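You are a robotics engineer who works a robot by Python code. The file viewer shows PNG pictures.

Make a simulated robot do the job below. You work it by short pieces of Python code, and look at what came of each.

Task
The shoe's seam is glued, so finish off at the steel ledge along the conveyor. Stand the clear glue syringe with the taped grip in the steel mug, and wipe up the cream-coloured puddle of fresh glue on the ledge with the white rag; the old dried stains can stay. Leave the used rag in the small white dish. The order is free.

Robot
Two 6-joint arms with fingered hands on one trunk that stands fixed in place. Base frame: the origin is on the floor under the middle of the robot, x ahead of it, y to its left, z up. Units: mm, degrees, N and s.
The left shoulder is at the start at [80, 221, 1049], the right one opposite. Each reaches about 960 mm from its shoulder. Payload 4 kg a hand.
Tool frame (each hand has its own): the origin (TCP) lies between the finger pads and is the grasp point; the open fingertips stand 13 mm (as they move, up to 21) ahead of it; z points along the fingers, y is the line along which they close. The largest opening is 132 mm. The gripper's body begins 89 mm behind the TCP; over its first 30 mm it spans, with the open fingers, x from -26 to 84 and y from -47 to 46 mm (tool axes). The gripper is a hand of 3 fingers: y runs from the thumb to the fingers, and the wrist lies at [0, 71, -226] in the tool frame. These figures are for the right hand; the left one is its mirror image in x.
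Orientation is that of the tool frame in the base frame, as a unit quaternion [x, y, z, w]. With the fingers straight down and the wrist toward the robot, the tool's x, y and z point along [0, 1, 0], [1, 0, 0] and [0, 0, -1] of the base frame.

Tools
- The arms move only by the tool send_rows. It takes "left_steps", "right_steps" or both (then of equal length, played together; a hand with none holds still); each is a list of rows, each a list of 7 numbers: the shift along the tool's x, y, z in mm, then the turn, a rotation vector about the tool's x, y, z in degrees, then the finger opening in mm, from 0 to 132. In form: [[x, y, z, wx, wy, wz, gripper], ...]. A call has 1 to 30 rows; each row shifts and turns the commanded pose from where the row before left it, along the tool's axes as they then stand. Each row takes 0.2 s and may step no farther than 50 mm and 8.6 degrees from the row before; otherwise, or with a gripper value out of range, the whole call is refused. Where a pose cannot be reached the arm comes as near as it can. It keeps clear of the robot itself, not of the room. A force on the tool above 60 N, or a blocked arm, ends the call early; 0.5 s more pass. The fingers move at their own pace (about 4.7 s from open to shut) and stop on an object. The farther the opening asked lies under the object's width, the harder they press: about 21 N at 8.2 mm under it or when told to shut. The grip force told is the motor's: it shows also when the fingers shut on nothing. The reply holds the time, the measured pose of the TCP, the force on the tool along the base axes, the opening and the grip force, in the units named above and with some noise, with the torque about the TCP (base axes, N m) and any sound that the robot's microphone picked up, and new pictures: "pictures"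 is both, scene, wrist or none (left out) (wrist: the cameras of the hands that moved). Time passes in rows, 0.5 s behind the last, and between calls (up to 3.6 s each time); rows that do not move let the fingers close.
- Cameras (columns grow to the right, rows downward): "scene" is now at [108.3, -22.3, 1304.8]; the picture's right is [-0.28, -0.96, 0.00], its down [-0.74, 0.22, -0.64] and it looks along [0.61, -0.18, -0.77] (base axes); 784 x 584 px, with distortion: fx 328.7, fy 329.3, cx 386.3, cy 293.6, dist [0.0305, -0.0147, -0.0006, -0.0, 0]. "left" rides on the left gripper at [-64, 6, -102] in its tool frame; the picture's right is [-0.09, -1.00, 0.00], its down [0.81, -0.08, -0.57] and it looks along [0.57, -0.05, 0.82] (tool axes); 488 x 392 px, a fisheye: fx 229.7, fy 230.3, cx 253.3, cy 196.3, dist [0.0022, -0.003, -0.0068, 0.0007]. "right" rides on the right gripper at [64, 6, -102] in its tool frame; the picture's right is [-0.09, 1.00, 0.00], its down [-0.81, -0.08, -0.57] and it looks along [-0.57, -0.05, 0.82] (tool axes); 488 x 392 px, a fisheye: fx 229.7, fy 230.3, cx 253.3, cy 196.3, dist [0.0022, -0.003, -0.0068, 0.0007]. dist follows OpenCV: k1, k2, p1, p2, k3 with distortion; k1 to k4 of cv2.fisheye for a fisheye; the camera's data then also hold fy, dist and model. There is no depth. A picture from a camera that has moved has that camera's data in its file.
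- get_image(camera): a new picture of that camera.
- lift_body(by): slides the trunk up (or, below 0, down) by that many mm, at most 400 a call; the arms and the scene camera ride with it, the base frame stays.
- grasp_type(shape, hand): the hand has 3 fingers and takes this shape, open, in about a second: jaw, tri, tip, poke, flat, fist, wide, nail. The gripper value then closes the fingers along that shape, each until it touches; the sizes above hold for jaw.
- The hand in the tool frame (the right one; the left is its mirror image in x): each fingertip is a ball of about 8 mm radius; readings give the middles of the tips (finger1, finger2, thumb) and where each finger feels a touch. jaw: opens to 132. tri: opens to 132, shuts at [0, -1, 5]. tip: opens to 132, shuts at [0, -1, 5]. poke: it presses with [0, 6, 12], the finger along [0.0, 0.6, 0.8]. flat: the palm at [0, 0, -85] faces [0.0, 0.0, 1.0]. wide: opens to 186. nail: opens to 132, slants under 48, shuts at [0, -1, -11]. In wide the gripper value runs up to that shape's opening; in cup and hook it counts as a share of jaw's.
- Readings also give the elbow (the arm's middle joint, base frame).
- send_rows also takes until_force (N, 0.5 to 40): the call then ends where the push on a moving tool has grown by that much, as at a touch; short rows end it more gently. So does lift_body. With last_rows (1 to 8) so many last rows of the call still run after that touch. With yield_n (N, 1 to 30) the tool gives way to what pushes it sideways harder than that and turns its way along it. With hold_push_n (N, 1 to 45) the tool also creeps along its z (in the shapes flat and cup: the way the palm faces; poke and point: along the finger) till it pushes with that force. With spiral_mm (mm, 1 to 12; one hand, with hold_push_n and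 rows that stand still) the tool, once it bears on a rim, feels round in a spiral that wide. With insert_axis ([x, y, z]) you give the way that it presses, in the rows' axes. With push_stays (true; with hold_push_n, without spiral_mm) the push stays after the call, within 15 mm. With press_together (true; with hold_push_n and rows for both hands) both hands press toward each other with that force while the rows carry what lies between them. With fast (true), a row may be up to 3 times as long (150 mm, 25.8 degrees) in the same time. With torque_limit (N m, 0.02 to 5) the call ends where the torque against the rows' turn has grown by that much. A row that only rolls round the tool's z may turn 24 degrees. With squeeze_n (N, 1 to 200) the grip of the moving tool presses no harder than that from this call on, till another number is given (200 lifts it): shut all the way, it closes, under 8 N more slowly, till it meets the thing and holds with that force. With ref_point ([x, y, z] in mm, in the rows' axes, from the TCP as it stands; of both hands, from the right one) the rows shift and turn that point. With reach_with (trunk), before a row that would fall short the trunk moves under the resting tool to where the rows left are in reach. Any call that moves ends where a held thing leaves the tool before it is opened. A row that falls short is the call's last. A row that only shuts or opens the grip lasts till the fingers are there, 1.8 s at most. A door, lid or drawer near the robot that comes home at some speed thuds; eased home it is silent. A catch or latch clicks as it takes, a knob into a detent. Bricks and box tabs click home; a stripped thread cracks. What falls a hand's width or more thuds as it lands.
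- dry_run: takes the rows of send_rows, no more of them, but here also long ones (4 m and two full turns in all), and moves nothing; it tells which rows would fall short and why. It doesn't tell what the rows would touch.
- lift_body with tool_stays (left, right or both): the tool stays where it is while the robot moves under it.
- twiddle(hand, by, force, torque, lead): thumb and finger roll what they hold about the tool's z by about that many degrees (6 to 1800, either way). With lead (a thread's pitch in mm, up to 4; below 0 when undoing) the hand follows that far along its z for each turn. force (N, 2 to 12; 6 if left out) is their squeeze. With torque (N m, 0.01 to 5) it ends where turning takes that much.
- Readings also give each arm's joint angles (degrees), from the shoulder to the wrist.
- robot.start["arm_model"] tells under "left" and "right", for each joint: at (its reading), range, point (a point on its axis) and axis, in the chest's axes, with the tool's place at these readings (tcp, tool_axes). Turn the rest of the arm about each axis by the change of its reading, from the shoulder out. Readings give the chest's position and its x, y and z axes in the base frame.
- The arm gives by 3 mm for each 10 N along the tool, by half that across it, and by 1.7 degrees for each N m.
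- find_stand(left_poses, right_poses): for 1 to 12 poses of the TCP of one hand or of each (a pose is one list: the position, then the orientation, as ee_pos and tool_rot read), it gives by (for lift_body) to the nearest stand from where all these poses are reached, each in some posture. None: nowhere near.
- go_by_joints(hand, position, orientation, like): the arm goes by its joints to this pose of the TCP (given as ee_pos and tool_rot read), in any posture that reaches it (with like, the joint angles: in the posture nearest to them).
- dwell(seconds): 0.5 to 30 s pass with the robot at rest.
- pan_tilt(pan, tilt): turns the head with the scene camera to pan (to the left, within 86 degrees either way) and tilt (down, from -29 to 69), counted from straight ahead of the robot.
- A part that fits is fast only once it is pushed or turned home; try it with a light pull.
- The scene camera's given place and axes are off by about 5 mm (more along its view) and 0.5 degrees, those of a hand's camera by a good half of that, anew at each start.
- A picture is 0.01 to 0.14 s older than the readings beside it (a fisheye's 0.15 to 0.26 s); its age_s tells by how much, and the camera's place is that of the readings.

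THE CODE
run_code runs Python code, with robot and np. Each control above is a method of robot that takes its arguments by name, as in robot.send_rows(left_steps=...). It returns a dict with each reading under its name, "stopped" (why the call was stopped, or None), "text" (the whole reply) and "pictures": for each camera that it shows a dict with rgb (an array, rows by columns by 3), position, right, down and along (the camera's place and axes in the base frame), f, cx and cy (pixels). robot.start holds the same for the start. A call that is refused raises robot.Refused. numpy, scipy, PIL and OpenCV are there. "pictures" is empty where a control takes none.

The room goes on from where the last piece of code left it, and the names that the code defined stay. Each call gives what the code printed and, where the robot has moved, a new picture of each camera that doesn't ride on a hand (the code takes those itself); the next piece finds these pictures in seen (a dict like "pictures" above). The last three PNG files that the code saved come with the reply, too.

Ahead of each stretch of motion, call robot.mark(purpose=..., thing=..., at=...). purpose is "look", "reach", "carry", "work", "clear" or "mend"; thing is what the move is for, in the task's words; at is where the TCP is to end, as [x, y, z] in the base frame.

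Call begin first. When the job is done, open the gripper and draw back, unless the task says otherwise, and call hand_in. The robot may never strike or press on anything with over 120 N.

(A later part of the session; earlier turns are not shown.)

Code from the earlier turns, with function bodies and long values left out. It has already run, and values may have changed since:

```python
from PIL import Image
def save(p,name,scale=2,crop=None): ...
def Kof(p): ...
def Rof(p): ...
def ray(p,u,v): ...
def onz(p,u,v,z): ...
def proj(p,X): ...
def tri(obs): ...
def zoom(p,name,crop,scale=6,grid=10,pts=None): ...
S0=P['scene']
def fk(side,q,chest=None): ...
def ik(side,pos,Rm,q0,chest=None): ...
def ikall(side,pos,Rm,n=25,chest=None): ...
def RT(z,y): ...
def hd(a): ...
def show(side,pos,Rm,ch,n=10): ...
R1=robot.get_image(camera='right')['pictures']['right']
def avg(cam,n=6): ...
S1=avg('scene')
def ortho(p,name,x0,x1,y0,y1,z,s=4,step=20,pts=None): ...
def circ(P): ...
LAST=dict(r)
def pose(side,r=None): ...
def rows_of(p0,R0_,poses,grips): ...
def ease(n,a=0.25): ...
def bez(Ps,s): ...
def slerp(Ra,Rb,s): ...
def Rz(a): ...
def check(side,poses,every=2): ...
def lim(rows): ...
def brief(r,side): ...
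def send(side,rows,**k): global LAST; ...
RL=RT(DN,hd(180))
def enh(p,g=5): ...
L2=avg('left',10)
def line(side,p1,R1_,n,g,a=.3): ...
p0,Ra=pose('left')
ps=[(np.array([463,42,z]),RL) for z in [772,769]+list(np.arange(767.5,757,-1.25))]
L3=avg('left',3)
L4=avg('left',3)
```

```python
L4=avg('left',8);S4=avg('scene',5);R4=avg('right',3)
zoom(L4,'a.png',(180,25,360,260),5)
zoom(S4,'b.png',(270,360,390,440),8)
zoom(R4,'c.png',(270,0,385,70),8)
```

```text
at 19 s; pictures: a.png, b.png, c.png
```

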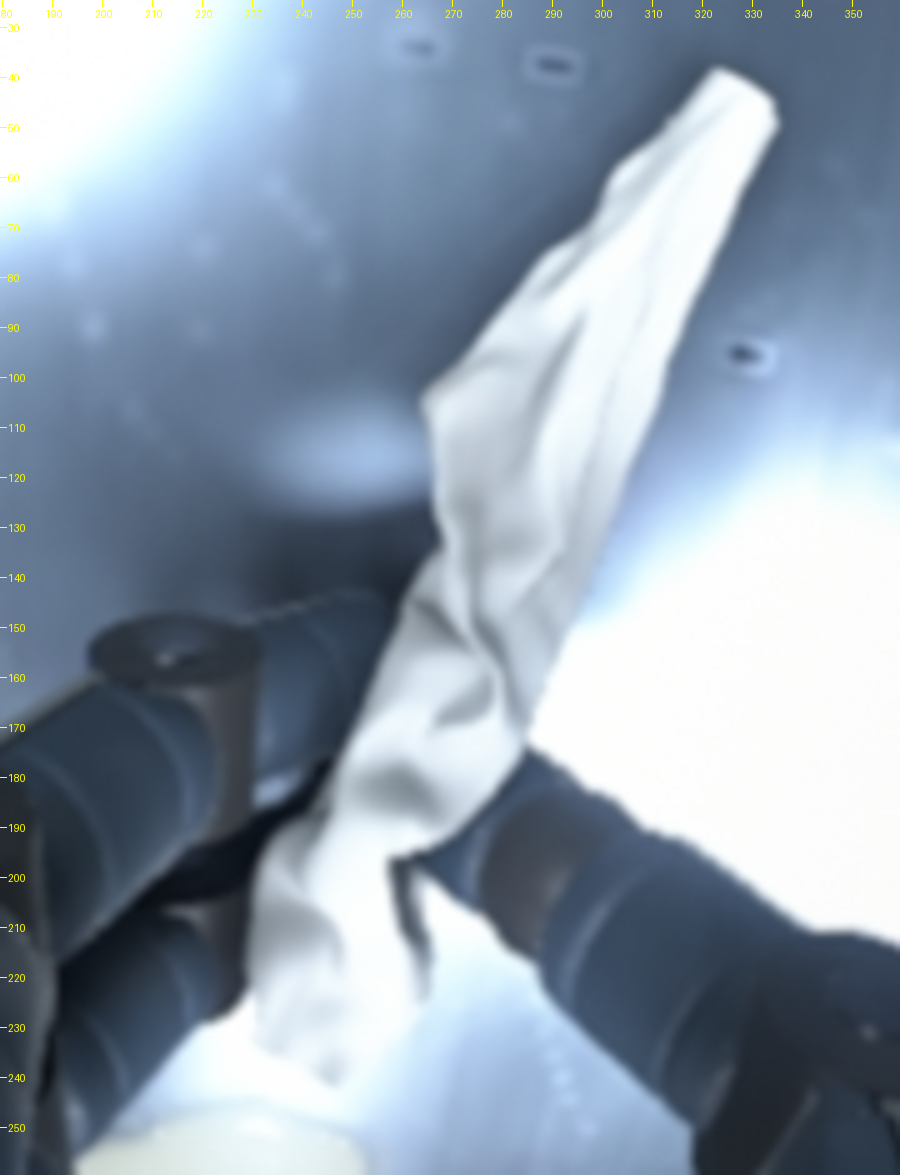

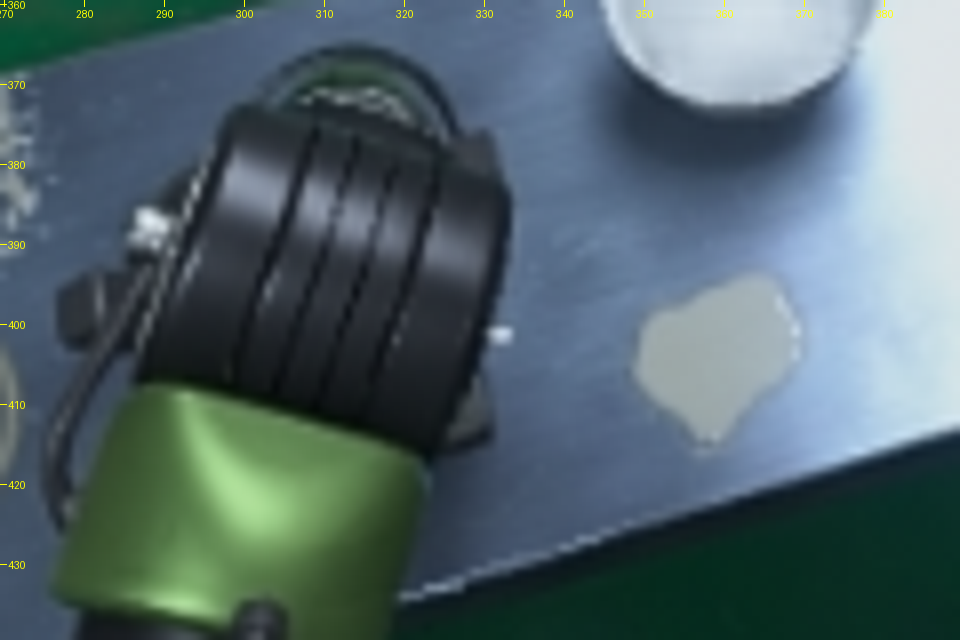

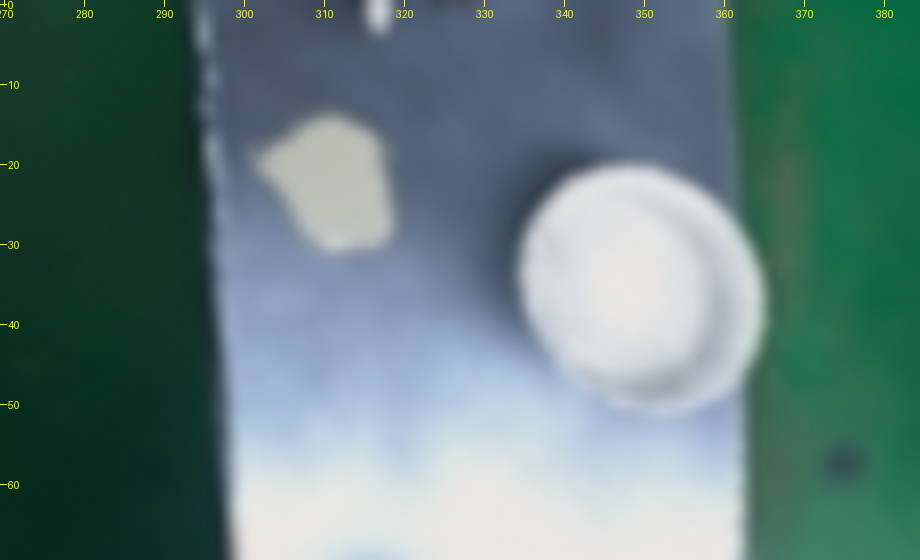

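```python
from scipy.interpolate import CubicSpline
def resample(W,step):
    W=np.array(W,float);d=np.r_[0,np.cumsum(np.linalg.norm(np.diff(W,axis=0),axis=1))]
    c=CubicSpline(d,W,bc_type='natural')(np.linspace(0,d[-1],600));e=np.r_[0,np.cumsum(np.linalg.norm(np.diff(c,axis=0),axis=1))]
    n=int(np.ceil(e[-1]/step));t=np.linspace(0,e[-1],n+1)[1:]
    return np.stack([np.interp(t,e,c[:,k]) for k in range(W.shape[1])],1)
def wipe_rows(W,step=10):
    p0,Ra=pose('left');pts=resample([p0[:2]]+W,step)
    return rows_of(p0,Ra,[(np.r_[q,p0[2]],Ra) for q in pts],0)
robot.mark(purpose="work",thing="puddle of fresh glue",at=[440,-85,764])
rows=[[0,0,0,0,0,0,0]]+wipe_rows([[448,10],[435,-25],[434,-55],[440,-85]],9)
r=send('left',rows,hold_push_n=4)
L5=avg('left',3);S5=avg('scene',3)
save(L5,'a.png');ortho(L5,'b.png',390,560,-140,80,750.3,4,10);zoom(S5,'c.png',(290,340,420,440),8)
```

```text
stopped None clock 22.5 chest [3.3, -0.1, 1348.1]
  left_ee_pos: [441.3, -85.4, 764.8]
  left_tool_rot: [0.709, -0.705, -0.001, 0.0]
  left_ft_force: [-0.9, 1.8, 4.3]
  left_ft_torque: [0.02, 0.01, 0.04]
  left_grip_width: 0.1
  left_grip_force: 20.8
  left_shape: jaw
  left_fingertips: [[-12.0, 4.7, 6.3], [11.8, 4.4, 5.7], [-0.2, -5.3, 4.5]]
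  left_touch: [-, [10.0, 2.1, 12.6], [0.0, -1.4, 9.4]]
  left_joint angles: [-46.7, 6.0, 0.0, 92.4, -29.9, -71.3, -130.1]
  left_elbow: [133.0, 162.3, 976.3]
  left joints allow a turn about the tool's z of: [30.0, -80.0]
at 22 s; pictures: scene, a.png, b.png, c.png
```

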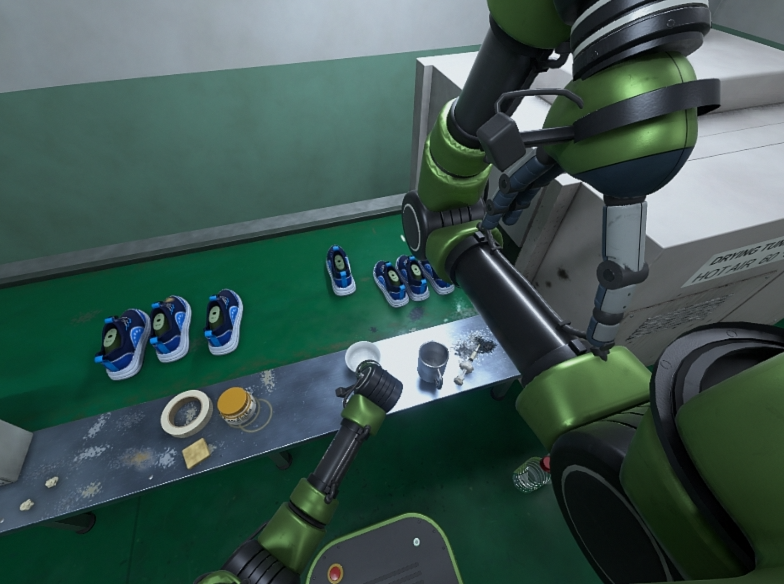

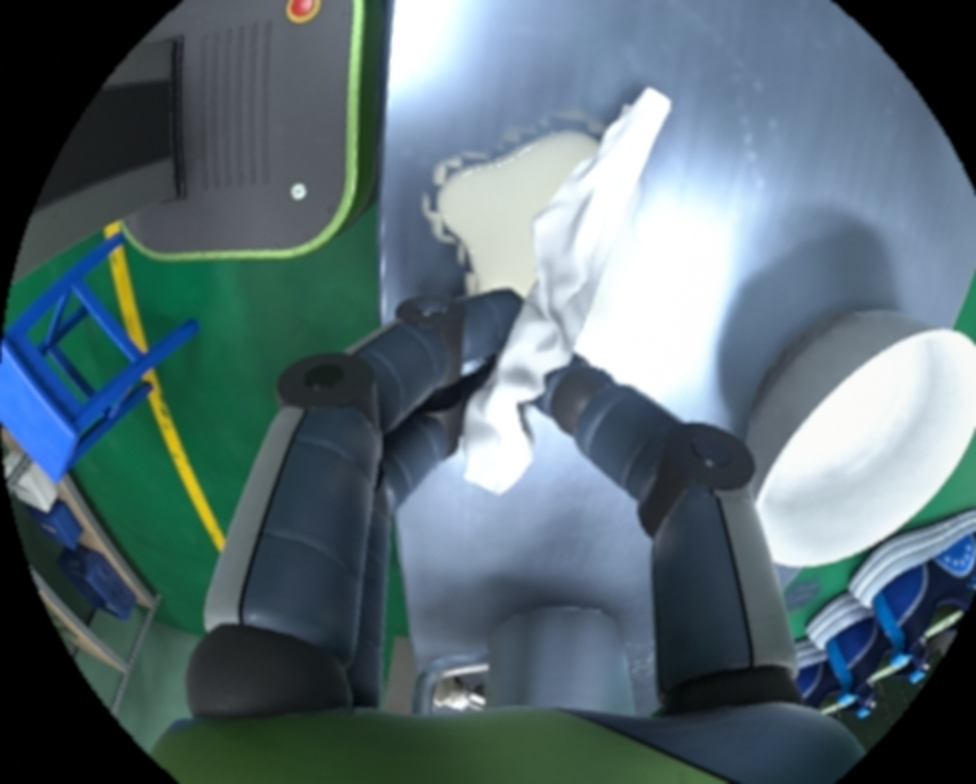

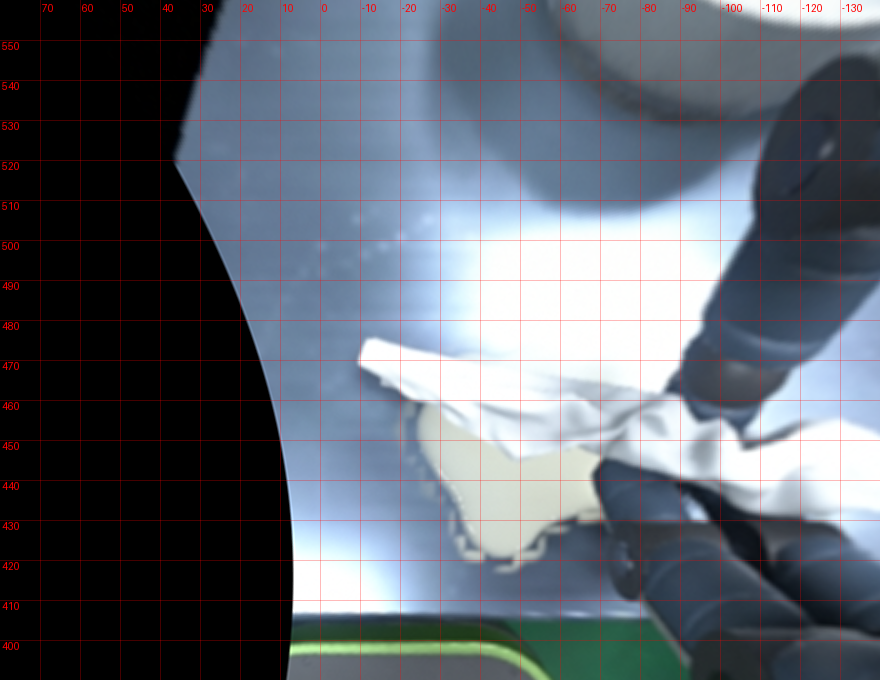

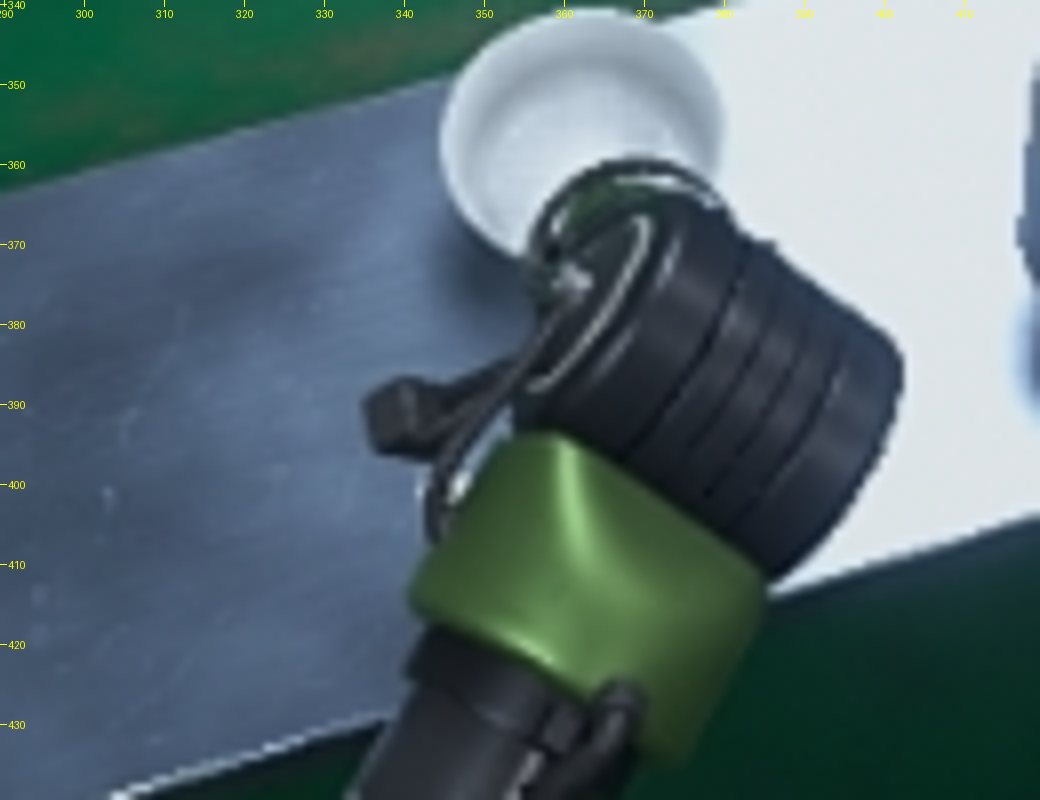

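```python
print('head end',tri([(S4,333,401.2),(R4,316.7,3),(L4,247,241)]),tri([(S4,333,401.2),(L4,247,241)]))
print('before',tri([(S1,335.2,404.2),(R1,315.5,5),(L3,246,223)]),tri([(S1,335.2,404.2),(L3,246,223)]))
L5=avg('left',8);R5=avg('right',4)
p,R=pose('left')
tips=[p+R@np.array(t) for t in LAST['left_fingertips']]
zoom(L5,'a.png',(180,25,360,260),5,pts=proj(L5,tips))
zoom(R5,'b.png',(250,0,385,90),8)
```

```text
head end (array([464.55,  13.89, 779.39]), [1.3, 3.1, 2.2]) (array([462.78,  15.1 , 780.49]), [0.5, 0.5])
before (array([464.43,  10.54, 760.42]), [2.7, 4.7, 2.4]) (array([461.79,  11.97, 761.79]), [0.2, 0.2])
at 22 s; pictures: a.png, b.png
```

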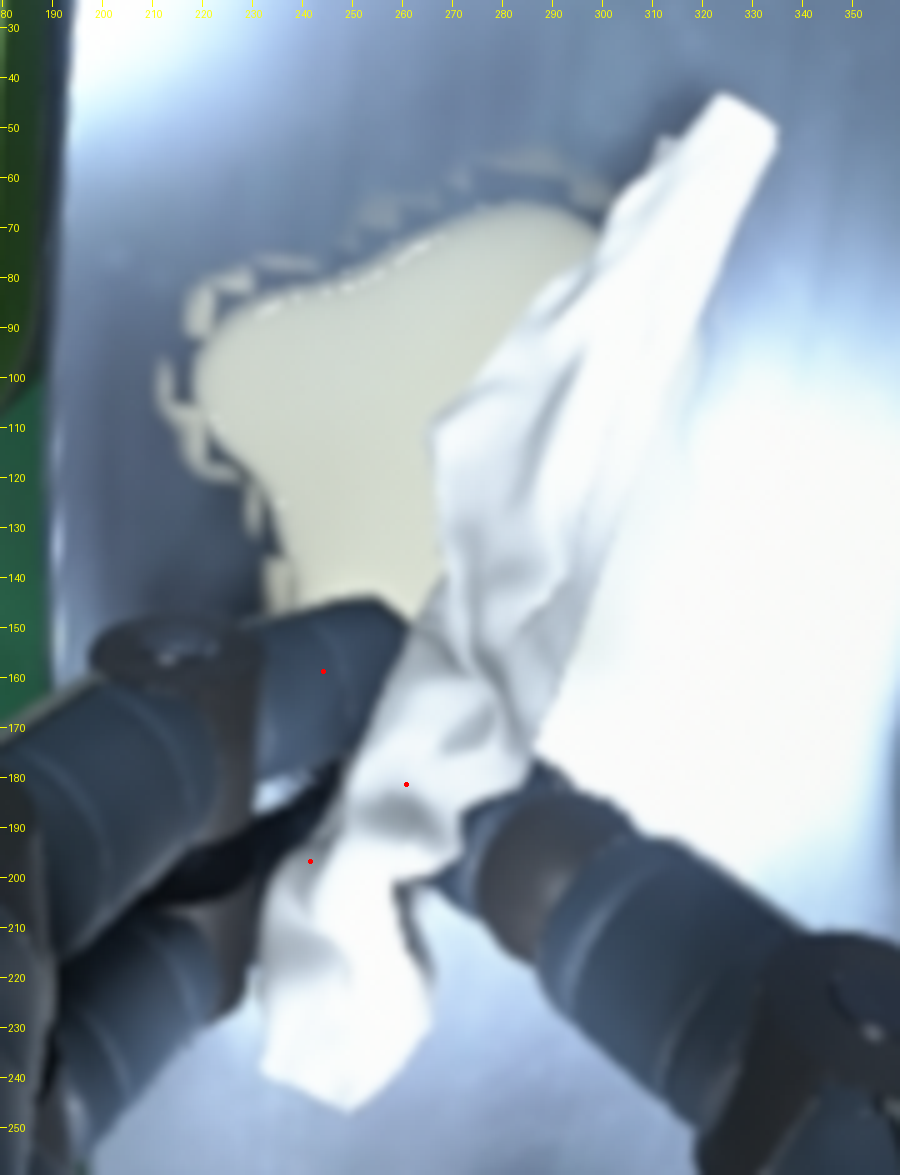

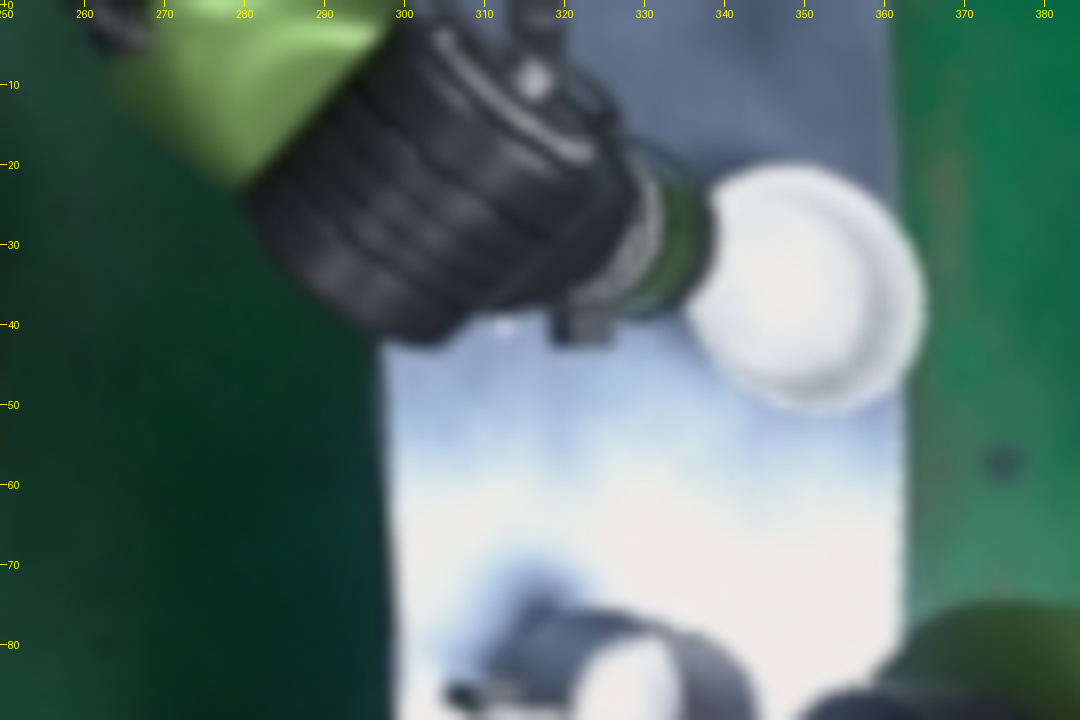

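```python
robot.mark(purpose="work",thing="puddle of fresh glue",at=[460,25,764])
rows=wipe_rows([[455,-82],[461,-60],[460,-25],[460,25]],9)
r=send('left',rows,hold_push_n=5)
L6=avg('left',4);S6=avg('scene',3)
save(L6,'a.png');ortho(L6,'b.png',390,560,-140,130,750.3,4,10);zoom(S6,'c.png',(290,340,420,440),8)
```

```text
stopped None clock 25.8 chest [2.4, 0.2, 1348.1]
  left_ee_pos: [460.7, 21.5, 765.5]
  left_tool_rot: [0.71, -0.705, 0.002, 0.001]
  left_ft_force: [0.3, -2.1, 6.2]
  left_ft_torque: [-0.01, 0.02, 0.04]
  left_grip_width: 0.1
  left_grip_force: 21.3
  left_shape: jaw
  left_fingertips: [[-12.0, 4.7, 6.3], [11.8, 4.4, 5.7], [-0.2, -5.3, 4.5]]
  left_touch: [[-11.1, 2.7, 12.0], -, [-1.1, -3.1, 10.9]]
  left_joint angles: [-32.6, -2.4, 0.0, 102.0, -22.4, -66.0, -144.0]
  left_elbow: [98.9, 210.3, 973.0]
  left joints allow a turn about the tool's z of: [20.0, -80.0]
at 26 s; pictures: scene, a.png, b.png, c.png
```

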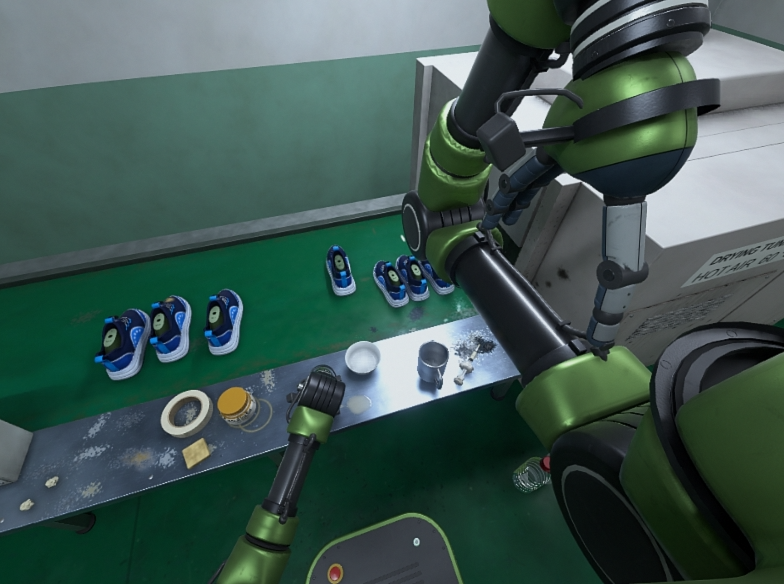

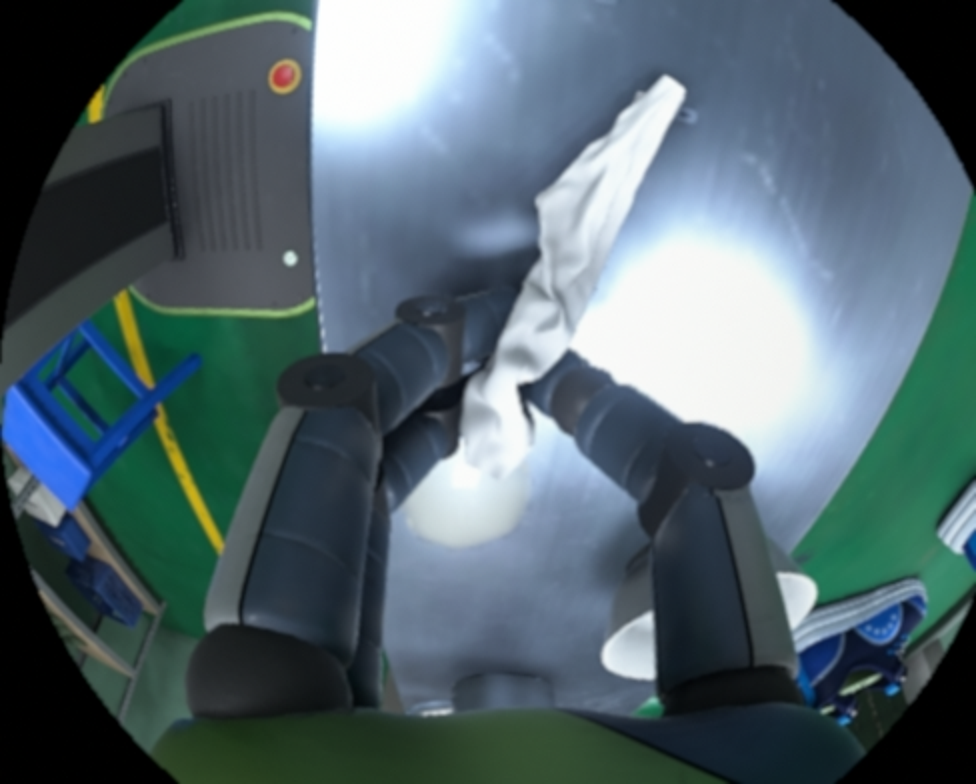

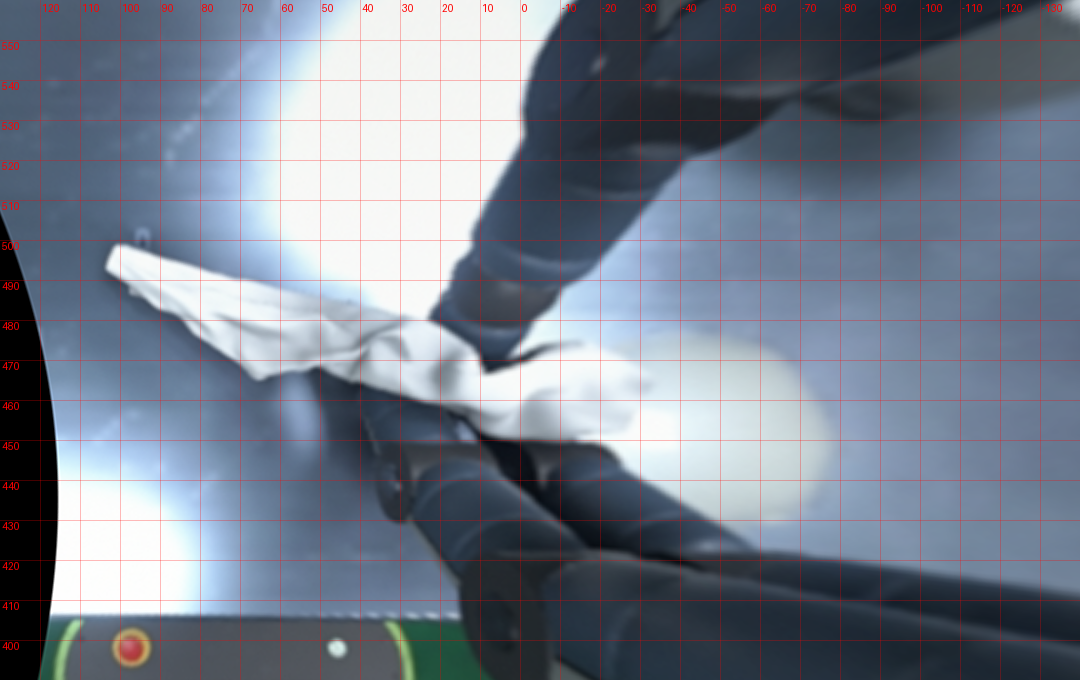

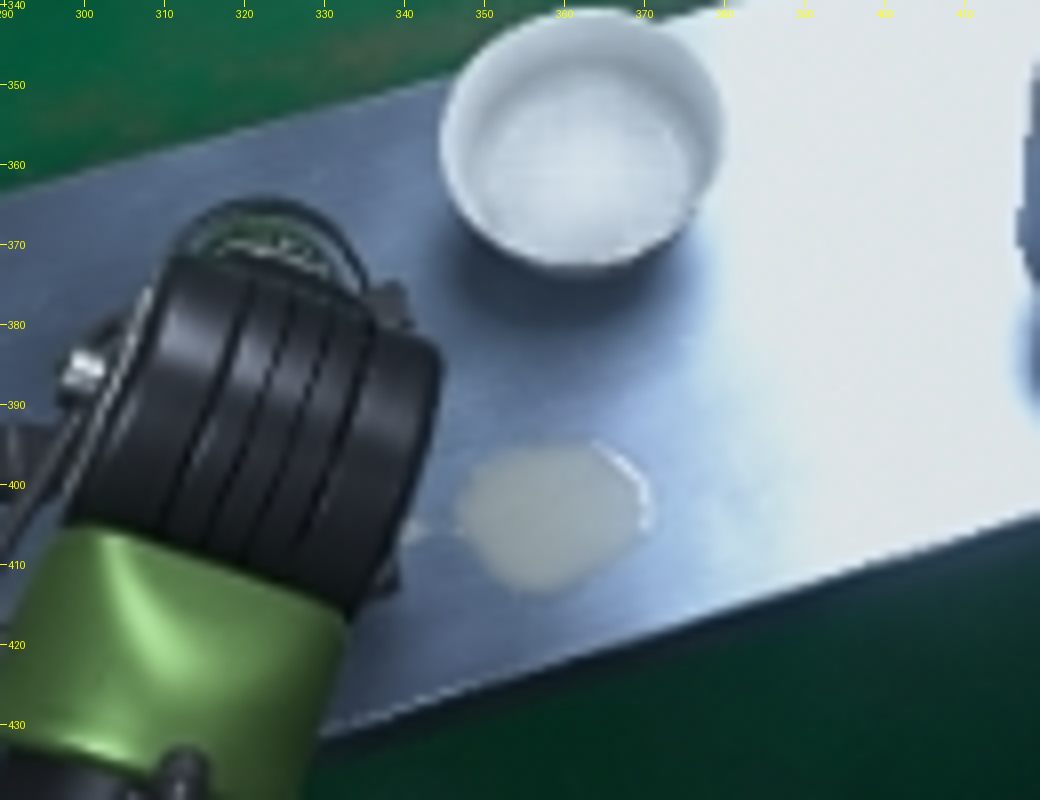

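```python
L6=avg('left',10);S6=avg('scene',10);R6=avg('right',6)
zoom(L6,'a.png',(170,25,360,290),4)
def side_by(arrs,name):
    Image.fromarray(np.concatenate(arrs,1)).save(name)
side_by([ortho(S,None,400,510,-100,30,750.3,4,10) for S in (S4,S6)],'b.png')
side_by([ortho(S,None,400,510,-100,30,750.3,4,10) for S in (R4,R6)],'c.png')
for S in (S1,S4,S6): print(S['rgb'][401:406,356:362].mean((0,1)), S['rgb'][386:390,352:358].mean((0,1)))
```

```text
[160.   173.03 174.93] [ 91.54 113.29 142.29]
[159.07 171.8  173.73] [ 87.25 107.75 136.42]
[149.83 164.07 169.77] [ 86.92 107.5  136.17]
at 26 s; pictures: a.png, b.png, c.png
```

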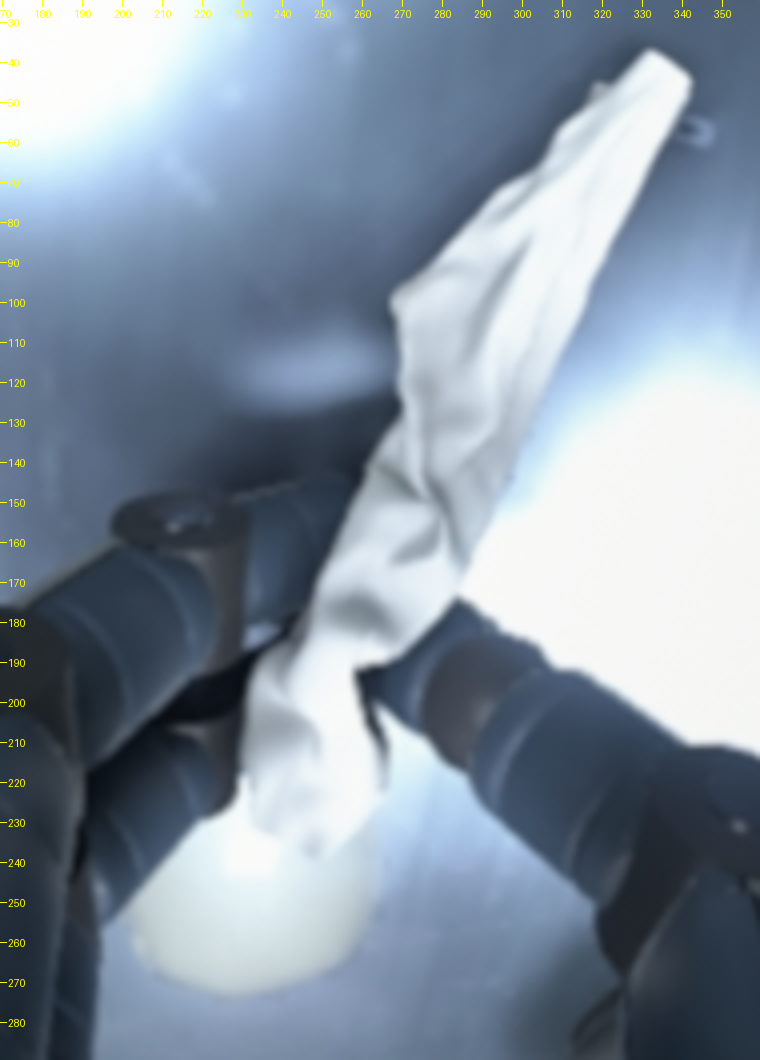

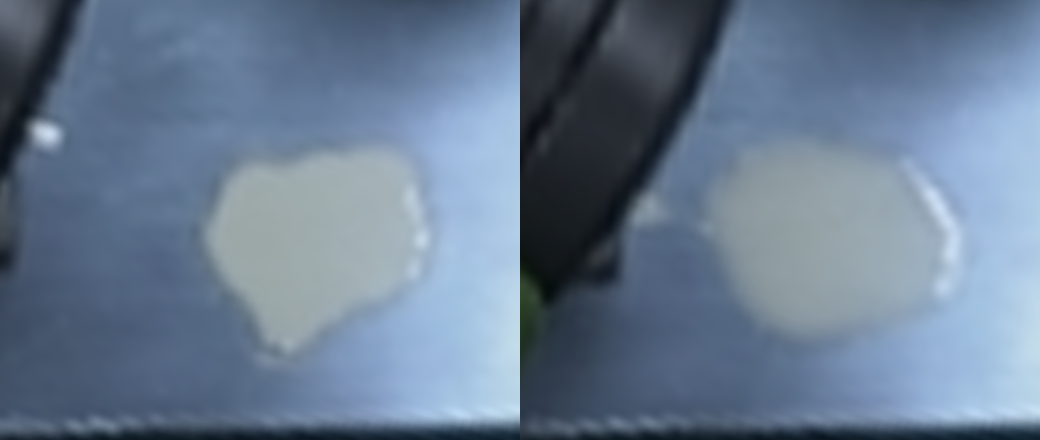

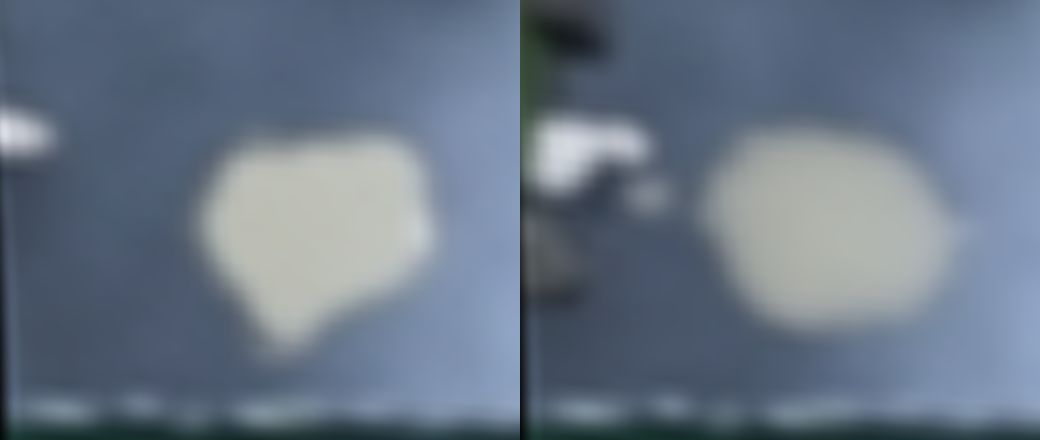

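```python
robot.mark(purpose="work",thing="puddle of fresh glue",at=[456,35,765])
rows=wipe_rows([[455,-10],[450,-45],[447,-78],[440,-82],[434,-65],[433,-40],[440,-18],[458,-14],[469,-35],[469,-65],[461,-82],[453,-65],[451,-30],[454,5],[456,35]],13)
print(lim(rows))
r=send('left',rows,hold_push_n=6)
def look_puddle():
    L=avg('left',5);S=avg('scene',6);R=avg('right',4)
    save(L,'a.png')
    side_by([ortho(X,None,395,520,-120,50,750.3,4,10) for X in (S,R)],'b.png')
    print(S['rgb'][401:406,356:362].mean((0,1)), S['rgb'][386:390,352:358].mean((0,1)))
    return L,S,R
L7,S7,R7=look_puddle()
```

```text
(31, np.float64(12.6), np.float64(0.0))
Traceback (most recent call last):
  File "code21", line 5, in <module>
    r=send('left',rows,hold_push_n=6)
  File "code11", line 33, in send
    r=robot.send_rows(**{side+'_steps':rows},**k);LAST=r;brief(r,side);return r
Refused: the rows must be a list of 1 to 30 entries
at 26 s; pictures: none, as the robot has not moved
```

```python
def look_puddle():
    L=avg('left',5);S=avg('scene',6);R=avg('right',4)
    save(L,'a.png')
    side_by([ortho(X,None,395,520,-120,50,750.3,4,10) for X in (S,R)],'b.png')
    print(S['rgb'][401:406,356:362].mean((0,1)), S['rgb'][386:390,352:358].mean((0,1)))
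    return L,S,R
rows=wipe_rows([[455,-10],[450,-45],[447,-78],[440,-82],[434,-65],[433,-40],[440,-18],[458,-14],[469,-35],[469,-65],[461,-82],[453,-65],[451,-30],[454,5],[456,35]],13.3)
print(lim(rows))
r=send('left',rows,hold_push_n=6)
L7,S7,R7=look_puddle()
```

```text
(30, np.float64(13.1), np.float64(0.0))
stopped None clock 32.4 chest [2.4, 0.3, 1348.1]
  left_ee_pos: [457.8, 35.5, 764.7]
  left_tool_rot: [0.71, -0.704, 0.002, 0.001]
  left_ft_force: [0.8, -2.2, 5.0]
  left_ft_torque: [-0.04, -0.02, 0.0]
  left_grip_width: 0.1
  left_grip_force: 21.2
  left_shape: jaw
  left_fingertips: [[-12.0, 4.7, 6.3], [11.8, 4.4, 5.7], [-0.2, -5.3, 4.5]]
  left_touch: [[-10.2, 2.8, 12.6], [9.2, 1.9, 12.0], [-0.4, -1.6, 10.2]]
  left_joint angles: [-31.2, -4.0, 0.0, 103.7, -21.6, -65.5, -145.4]
  left_elbow: [89.3, 212.7, 969.7]
  left joints allow a turn about the tool's z of: [20.0, -80.0]
[147.03 161.7  169.53] [ 87.46 107.88 136.67]
at 32 s; pictures: scene, a.png, b.png
```

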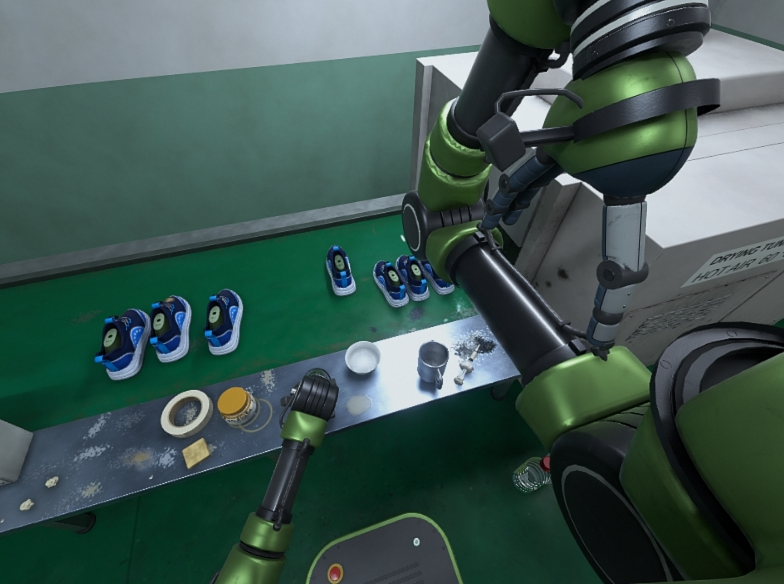

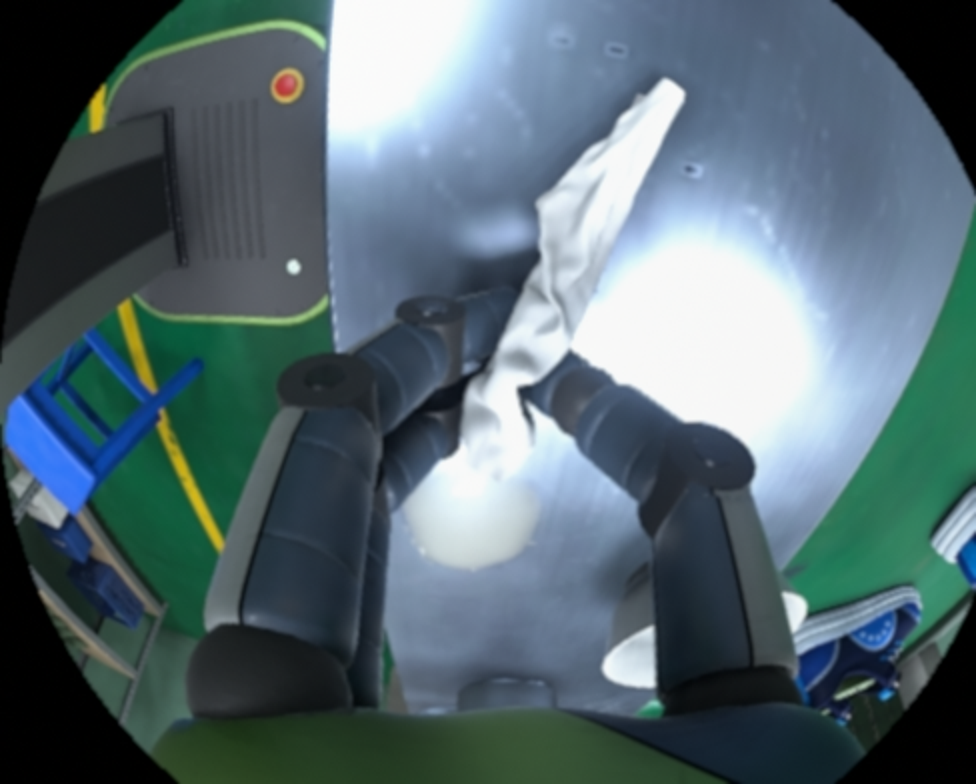

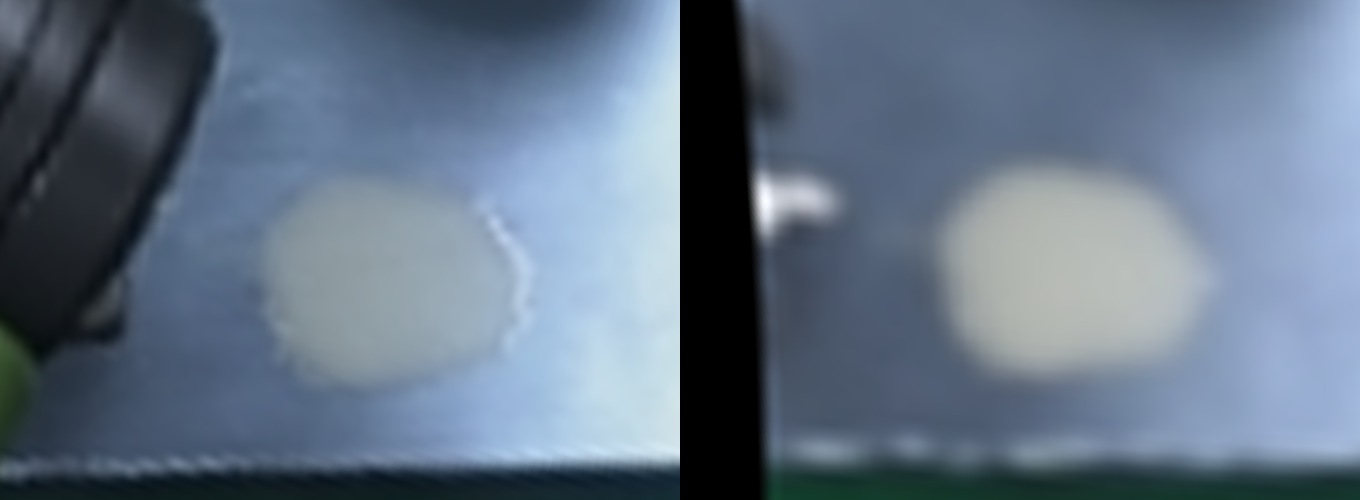

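```python
robot.mark(purpose="mend",thing="white rag",at=[458,35,768])
r=send('left',[[0,0,-4,0,0,0,10],[0,0,0,0,0,0,35],[0,0,0,0,0,0,68]])
L8=avg('left',5);S8=avg('scene',4)
save(L8,'a.png');ortho(L8,'b.png',390,560,-120,150,758,4,10)
```

```text
stopped None clock 34.1 chest [3.0, -0.3, 1348.6]
  left_ee_pos: [455.7, 38.4, 767.7]
  left_tool_rot: [0.71, -0.705, 0.0, 0.001]
  left_ft_force: [0.2, -0.3, -1.1]
  left_mean force: [-0.03, 0.09, 0.18]
  left_ft_torque: [-0.02, -0.01, -0.01]
  left_grip_width: 66.8
  left_grip_force: 0.0
  left_shape: jaw
  left_fingertips: [[-12.8, 42.0, 4.2], [11.8, 41.4, 4.9], [-0.3, -41.7, 4.3]]
  left_joint angles: [-31.2, -4.2, 0.0, 104.2, -21.6, -66.0, -145.6]
  left_elbow: [89.0, 215.1, 971.9]
  left joints allow a turn about the tool's z of: [20.0, -80.0]
at 34 s; pictures: scene, a.png, b.png
```

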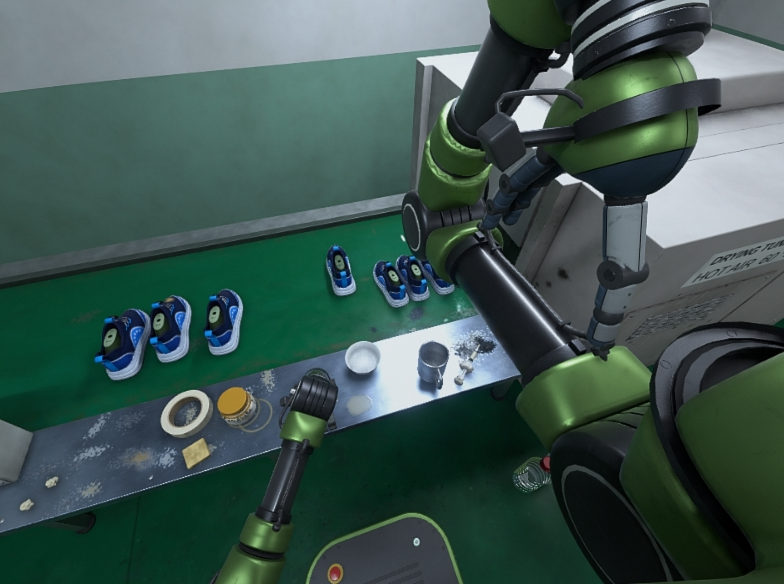

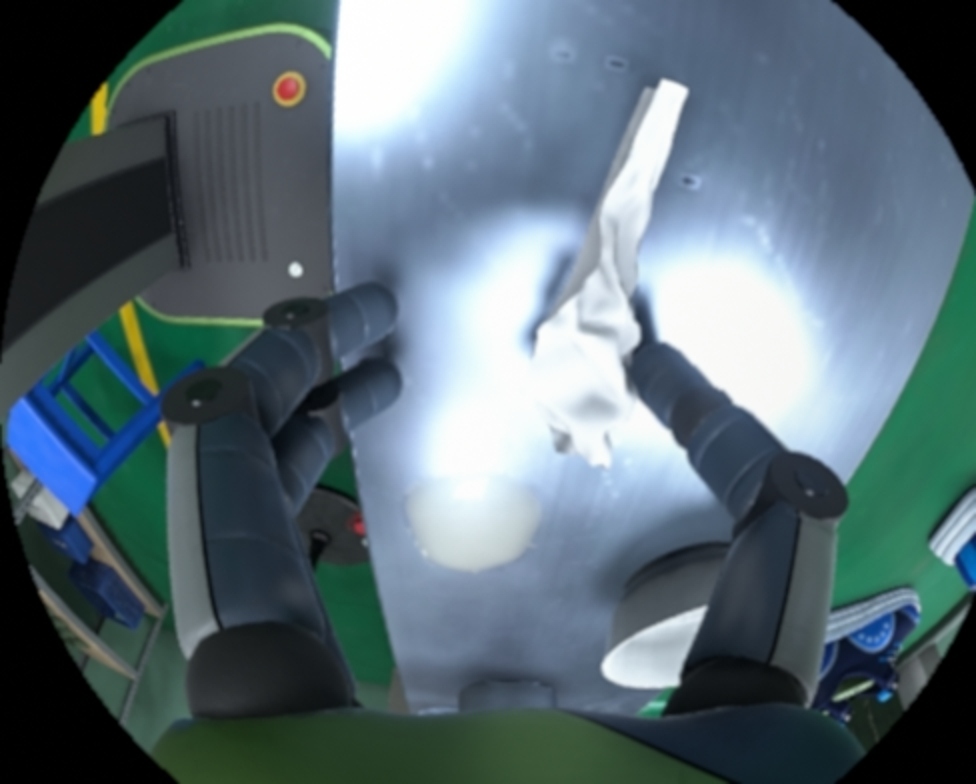

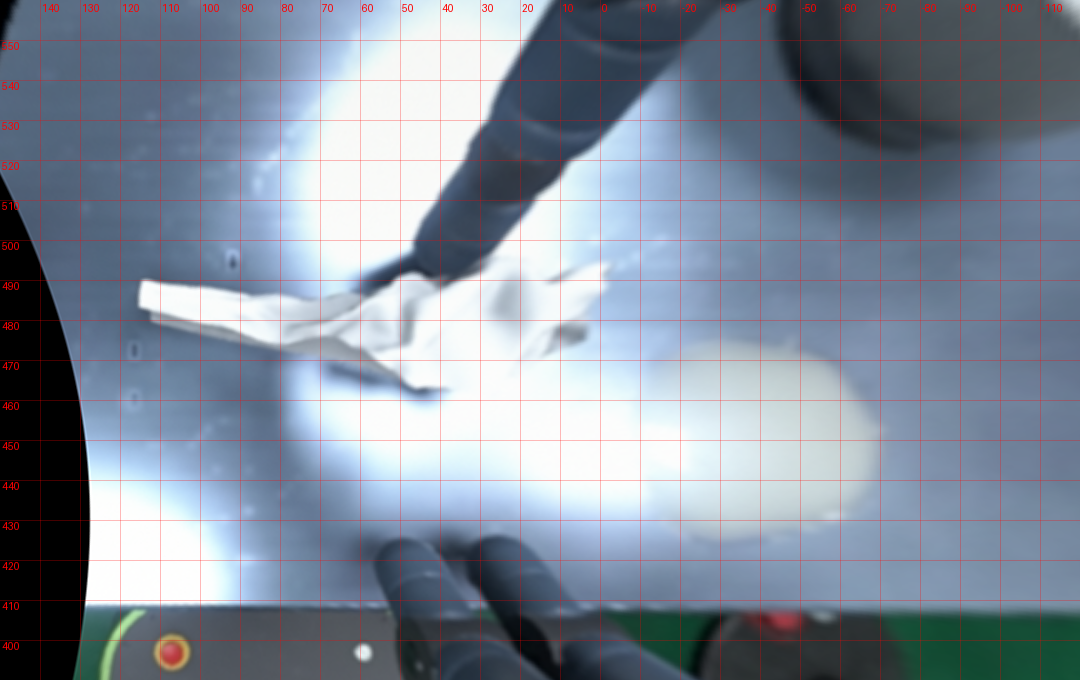

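```python
L8=avg('left',12);S8=avg('scene',8);R8=avg('right',5)
zoom(enh(L8,3),'a.png',(220,25,370,250),5)
zoom(enh(L3,3),'b.png',(180,15,330,240),5)
zoom(S8,'c.png',(280,360,380,435),9)
```

```text
at 34 s; pictures: a.png, b.png, c.png
```

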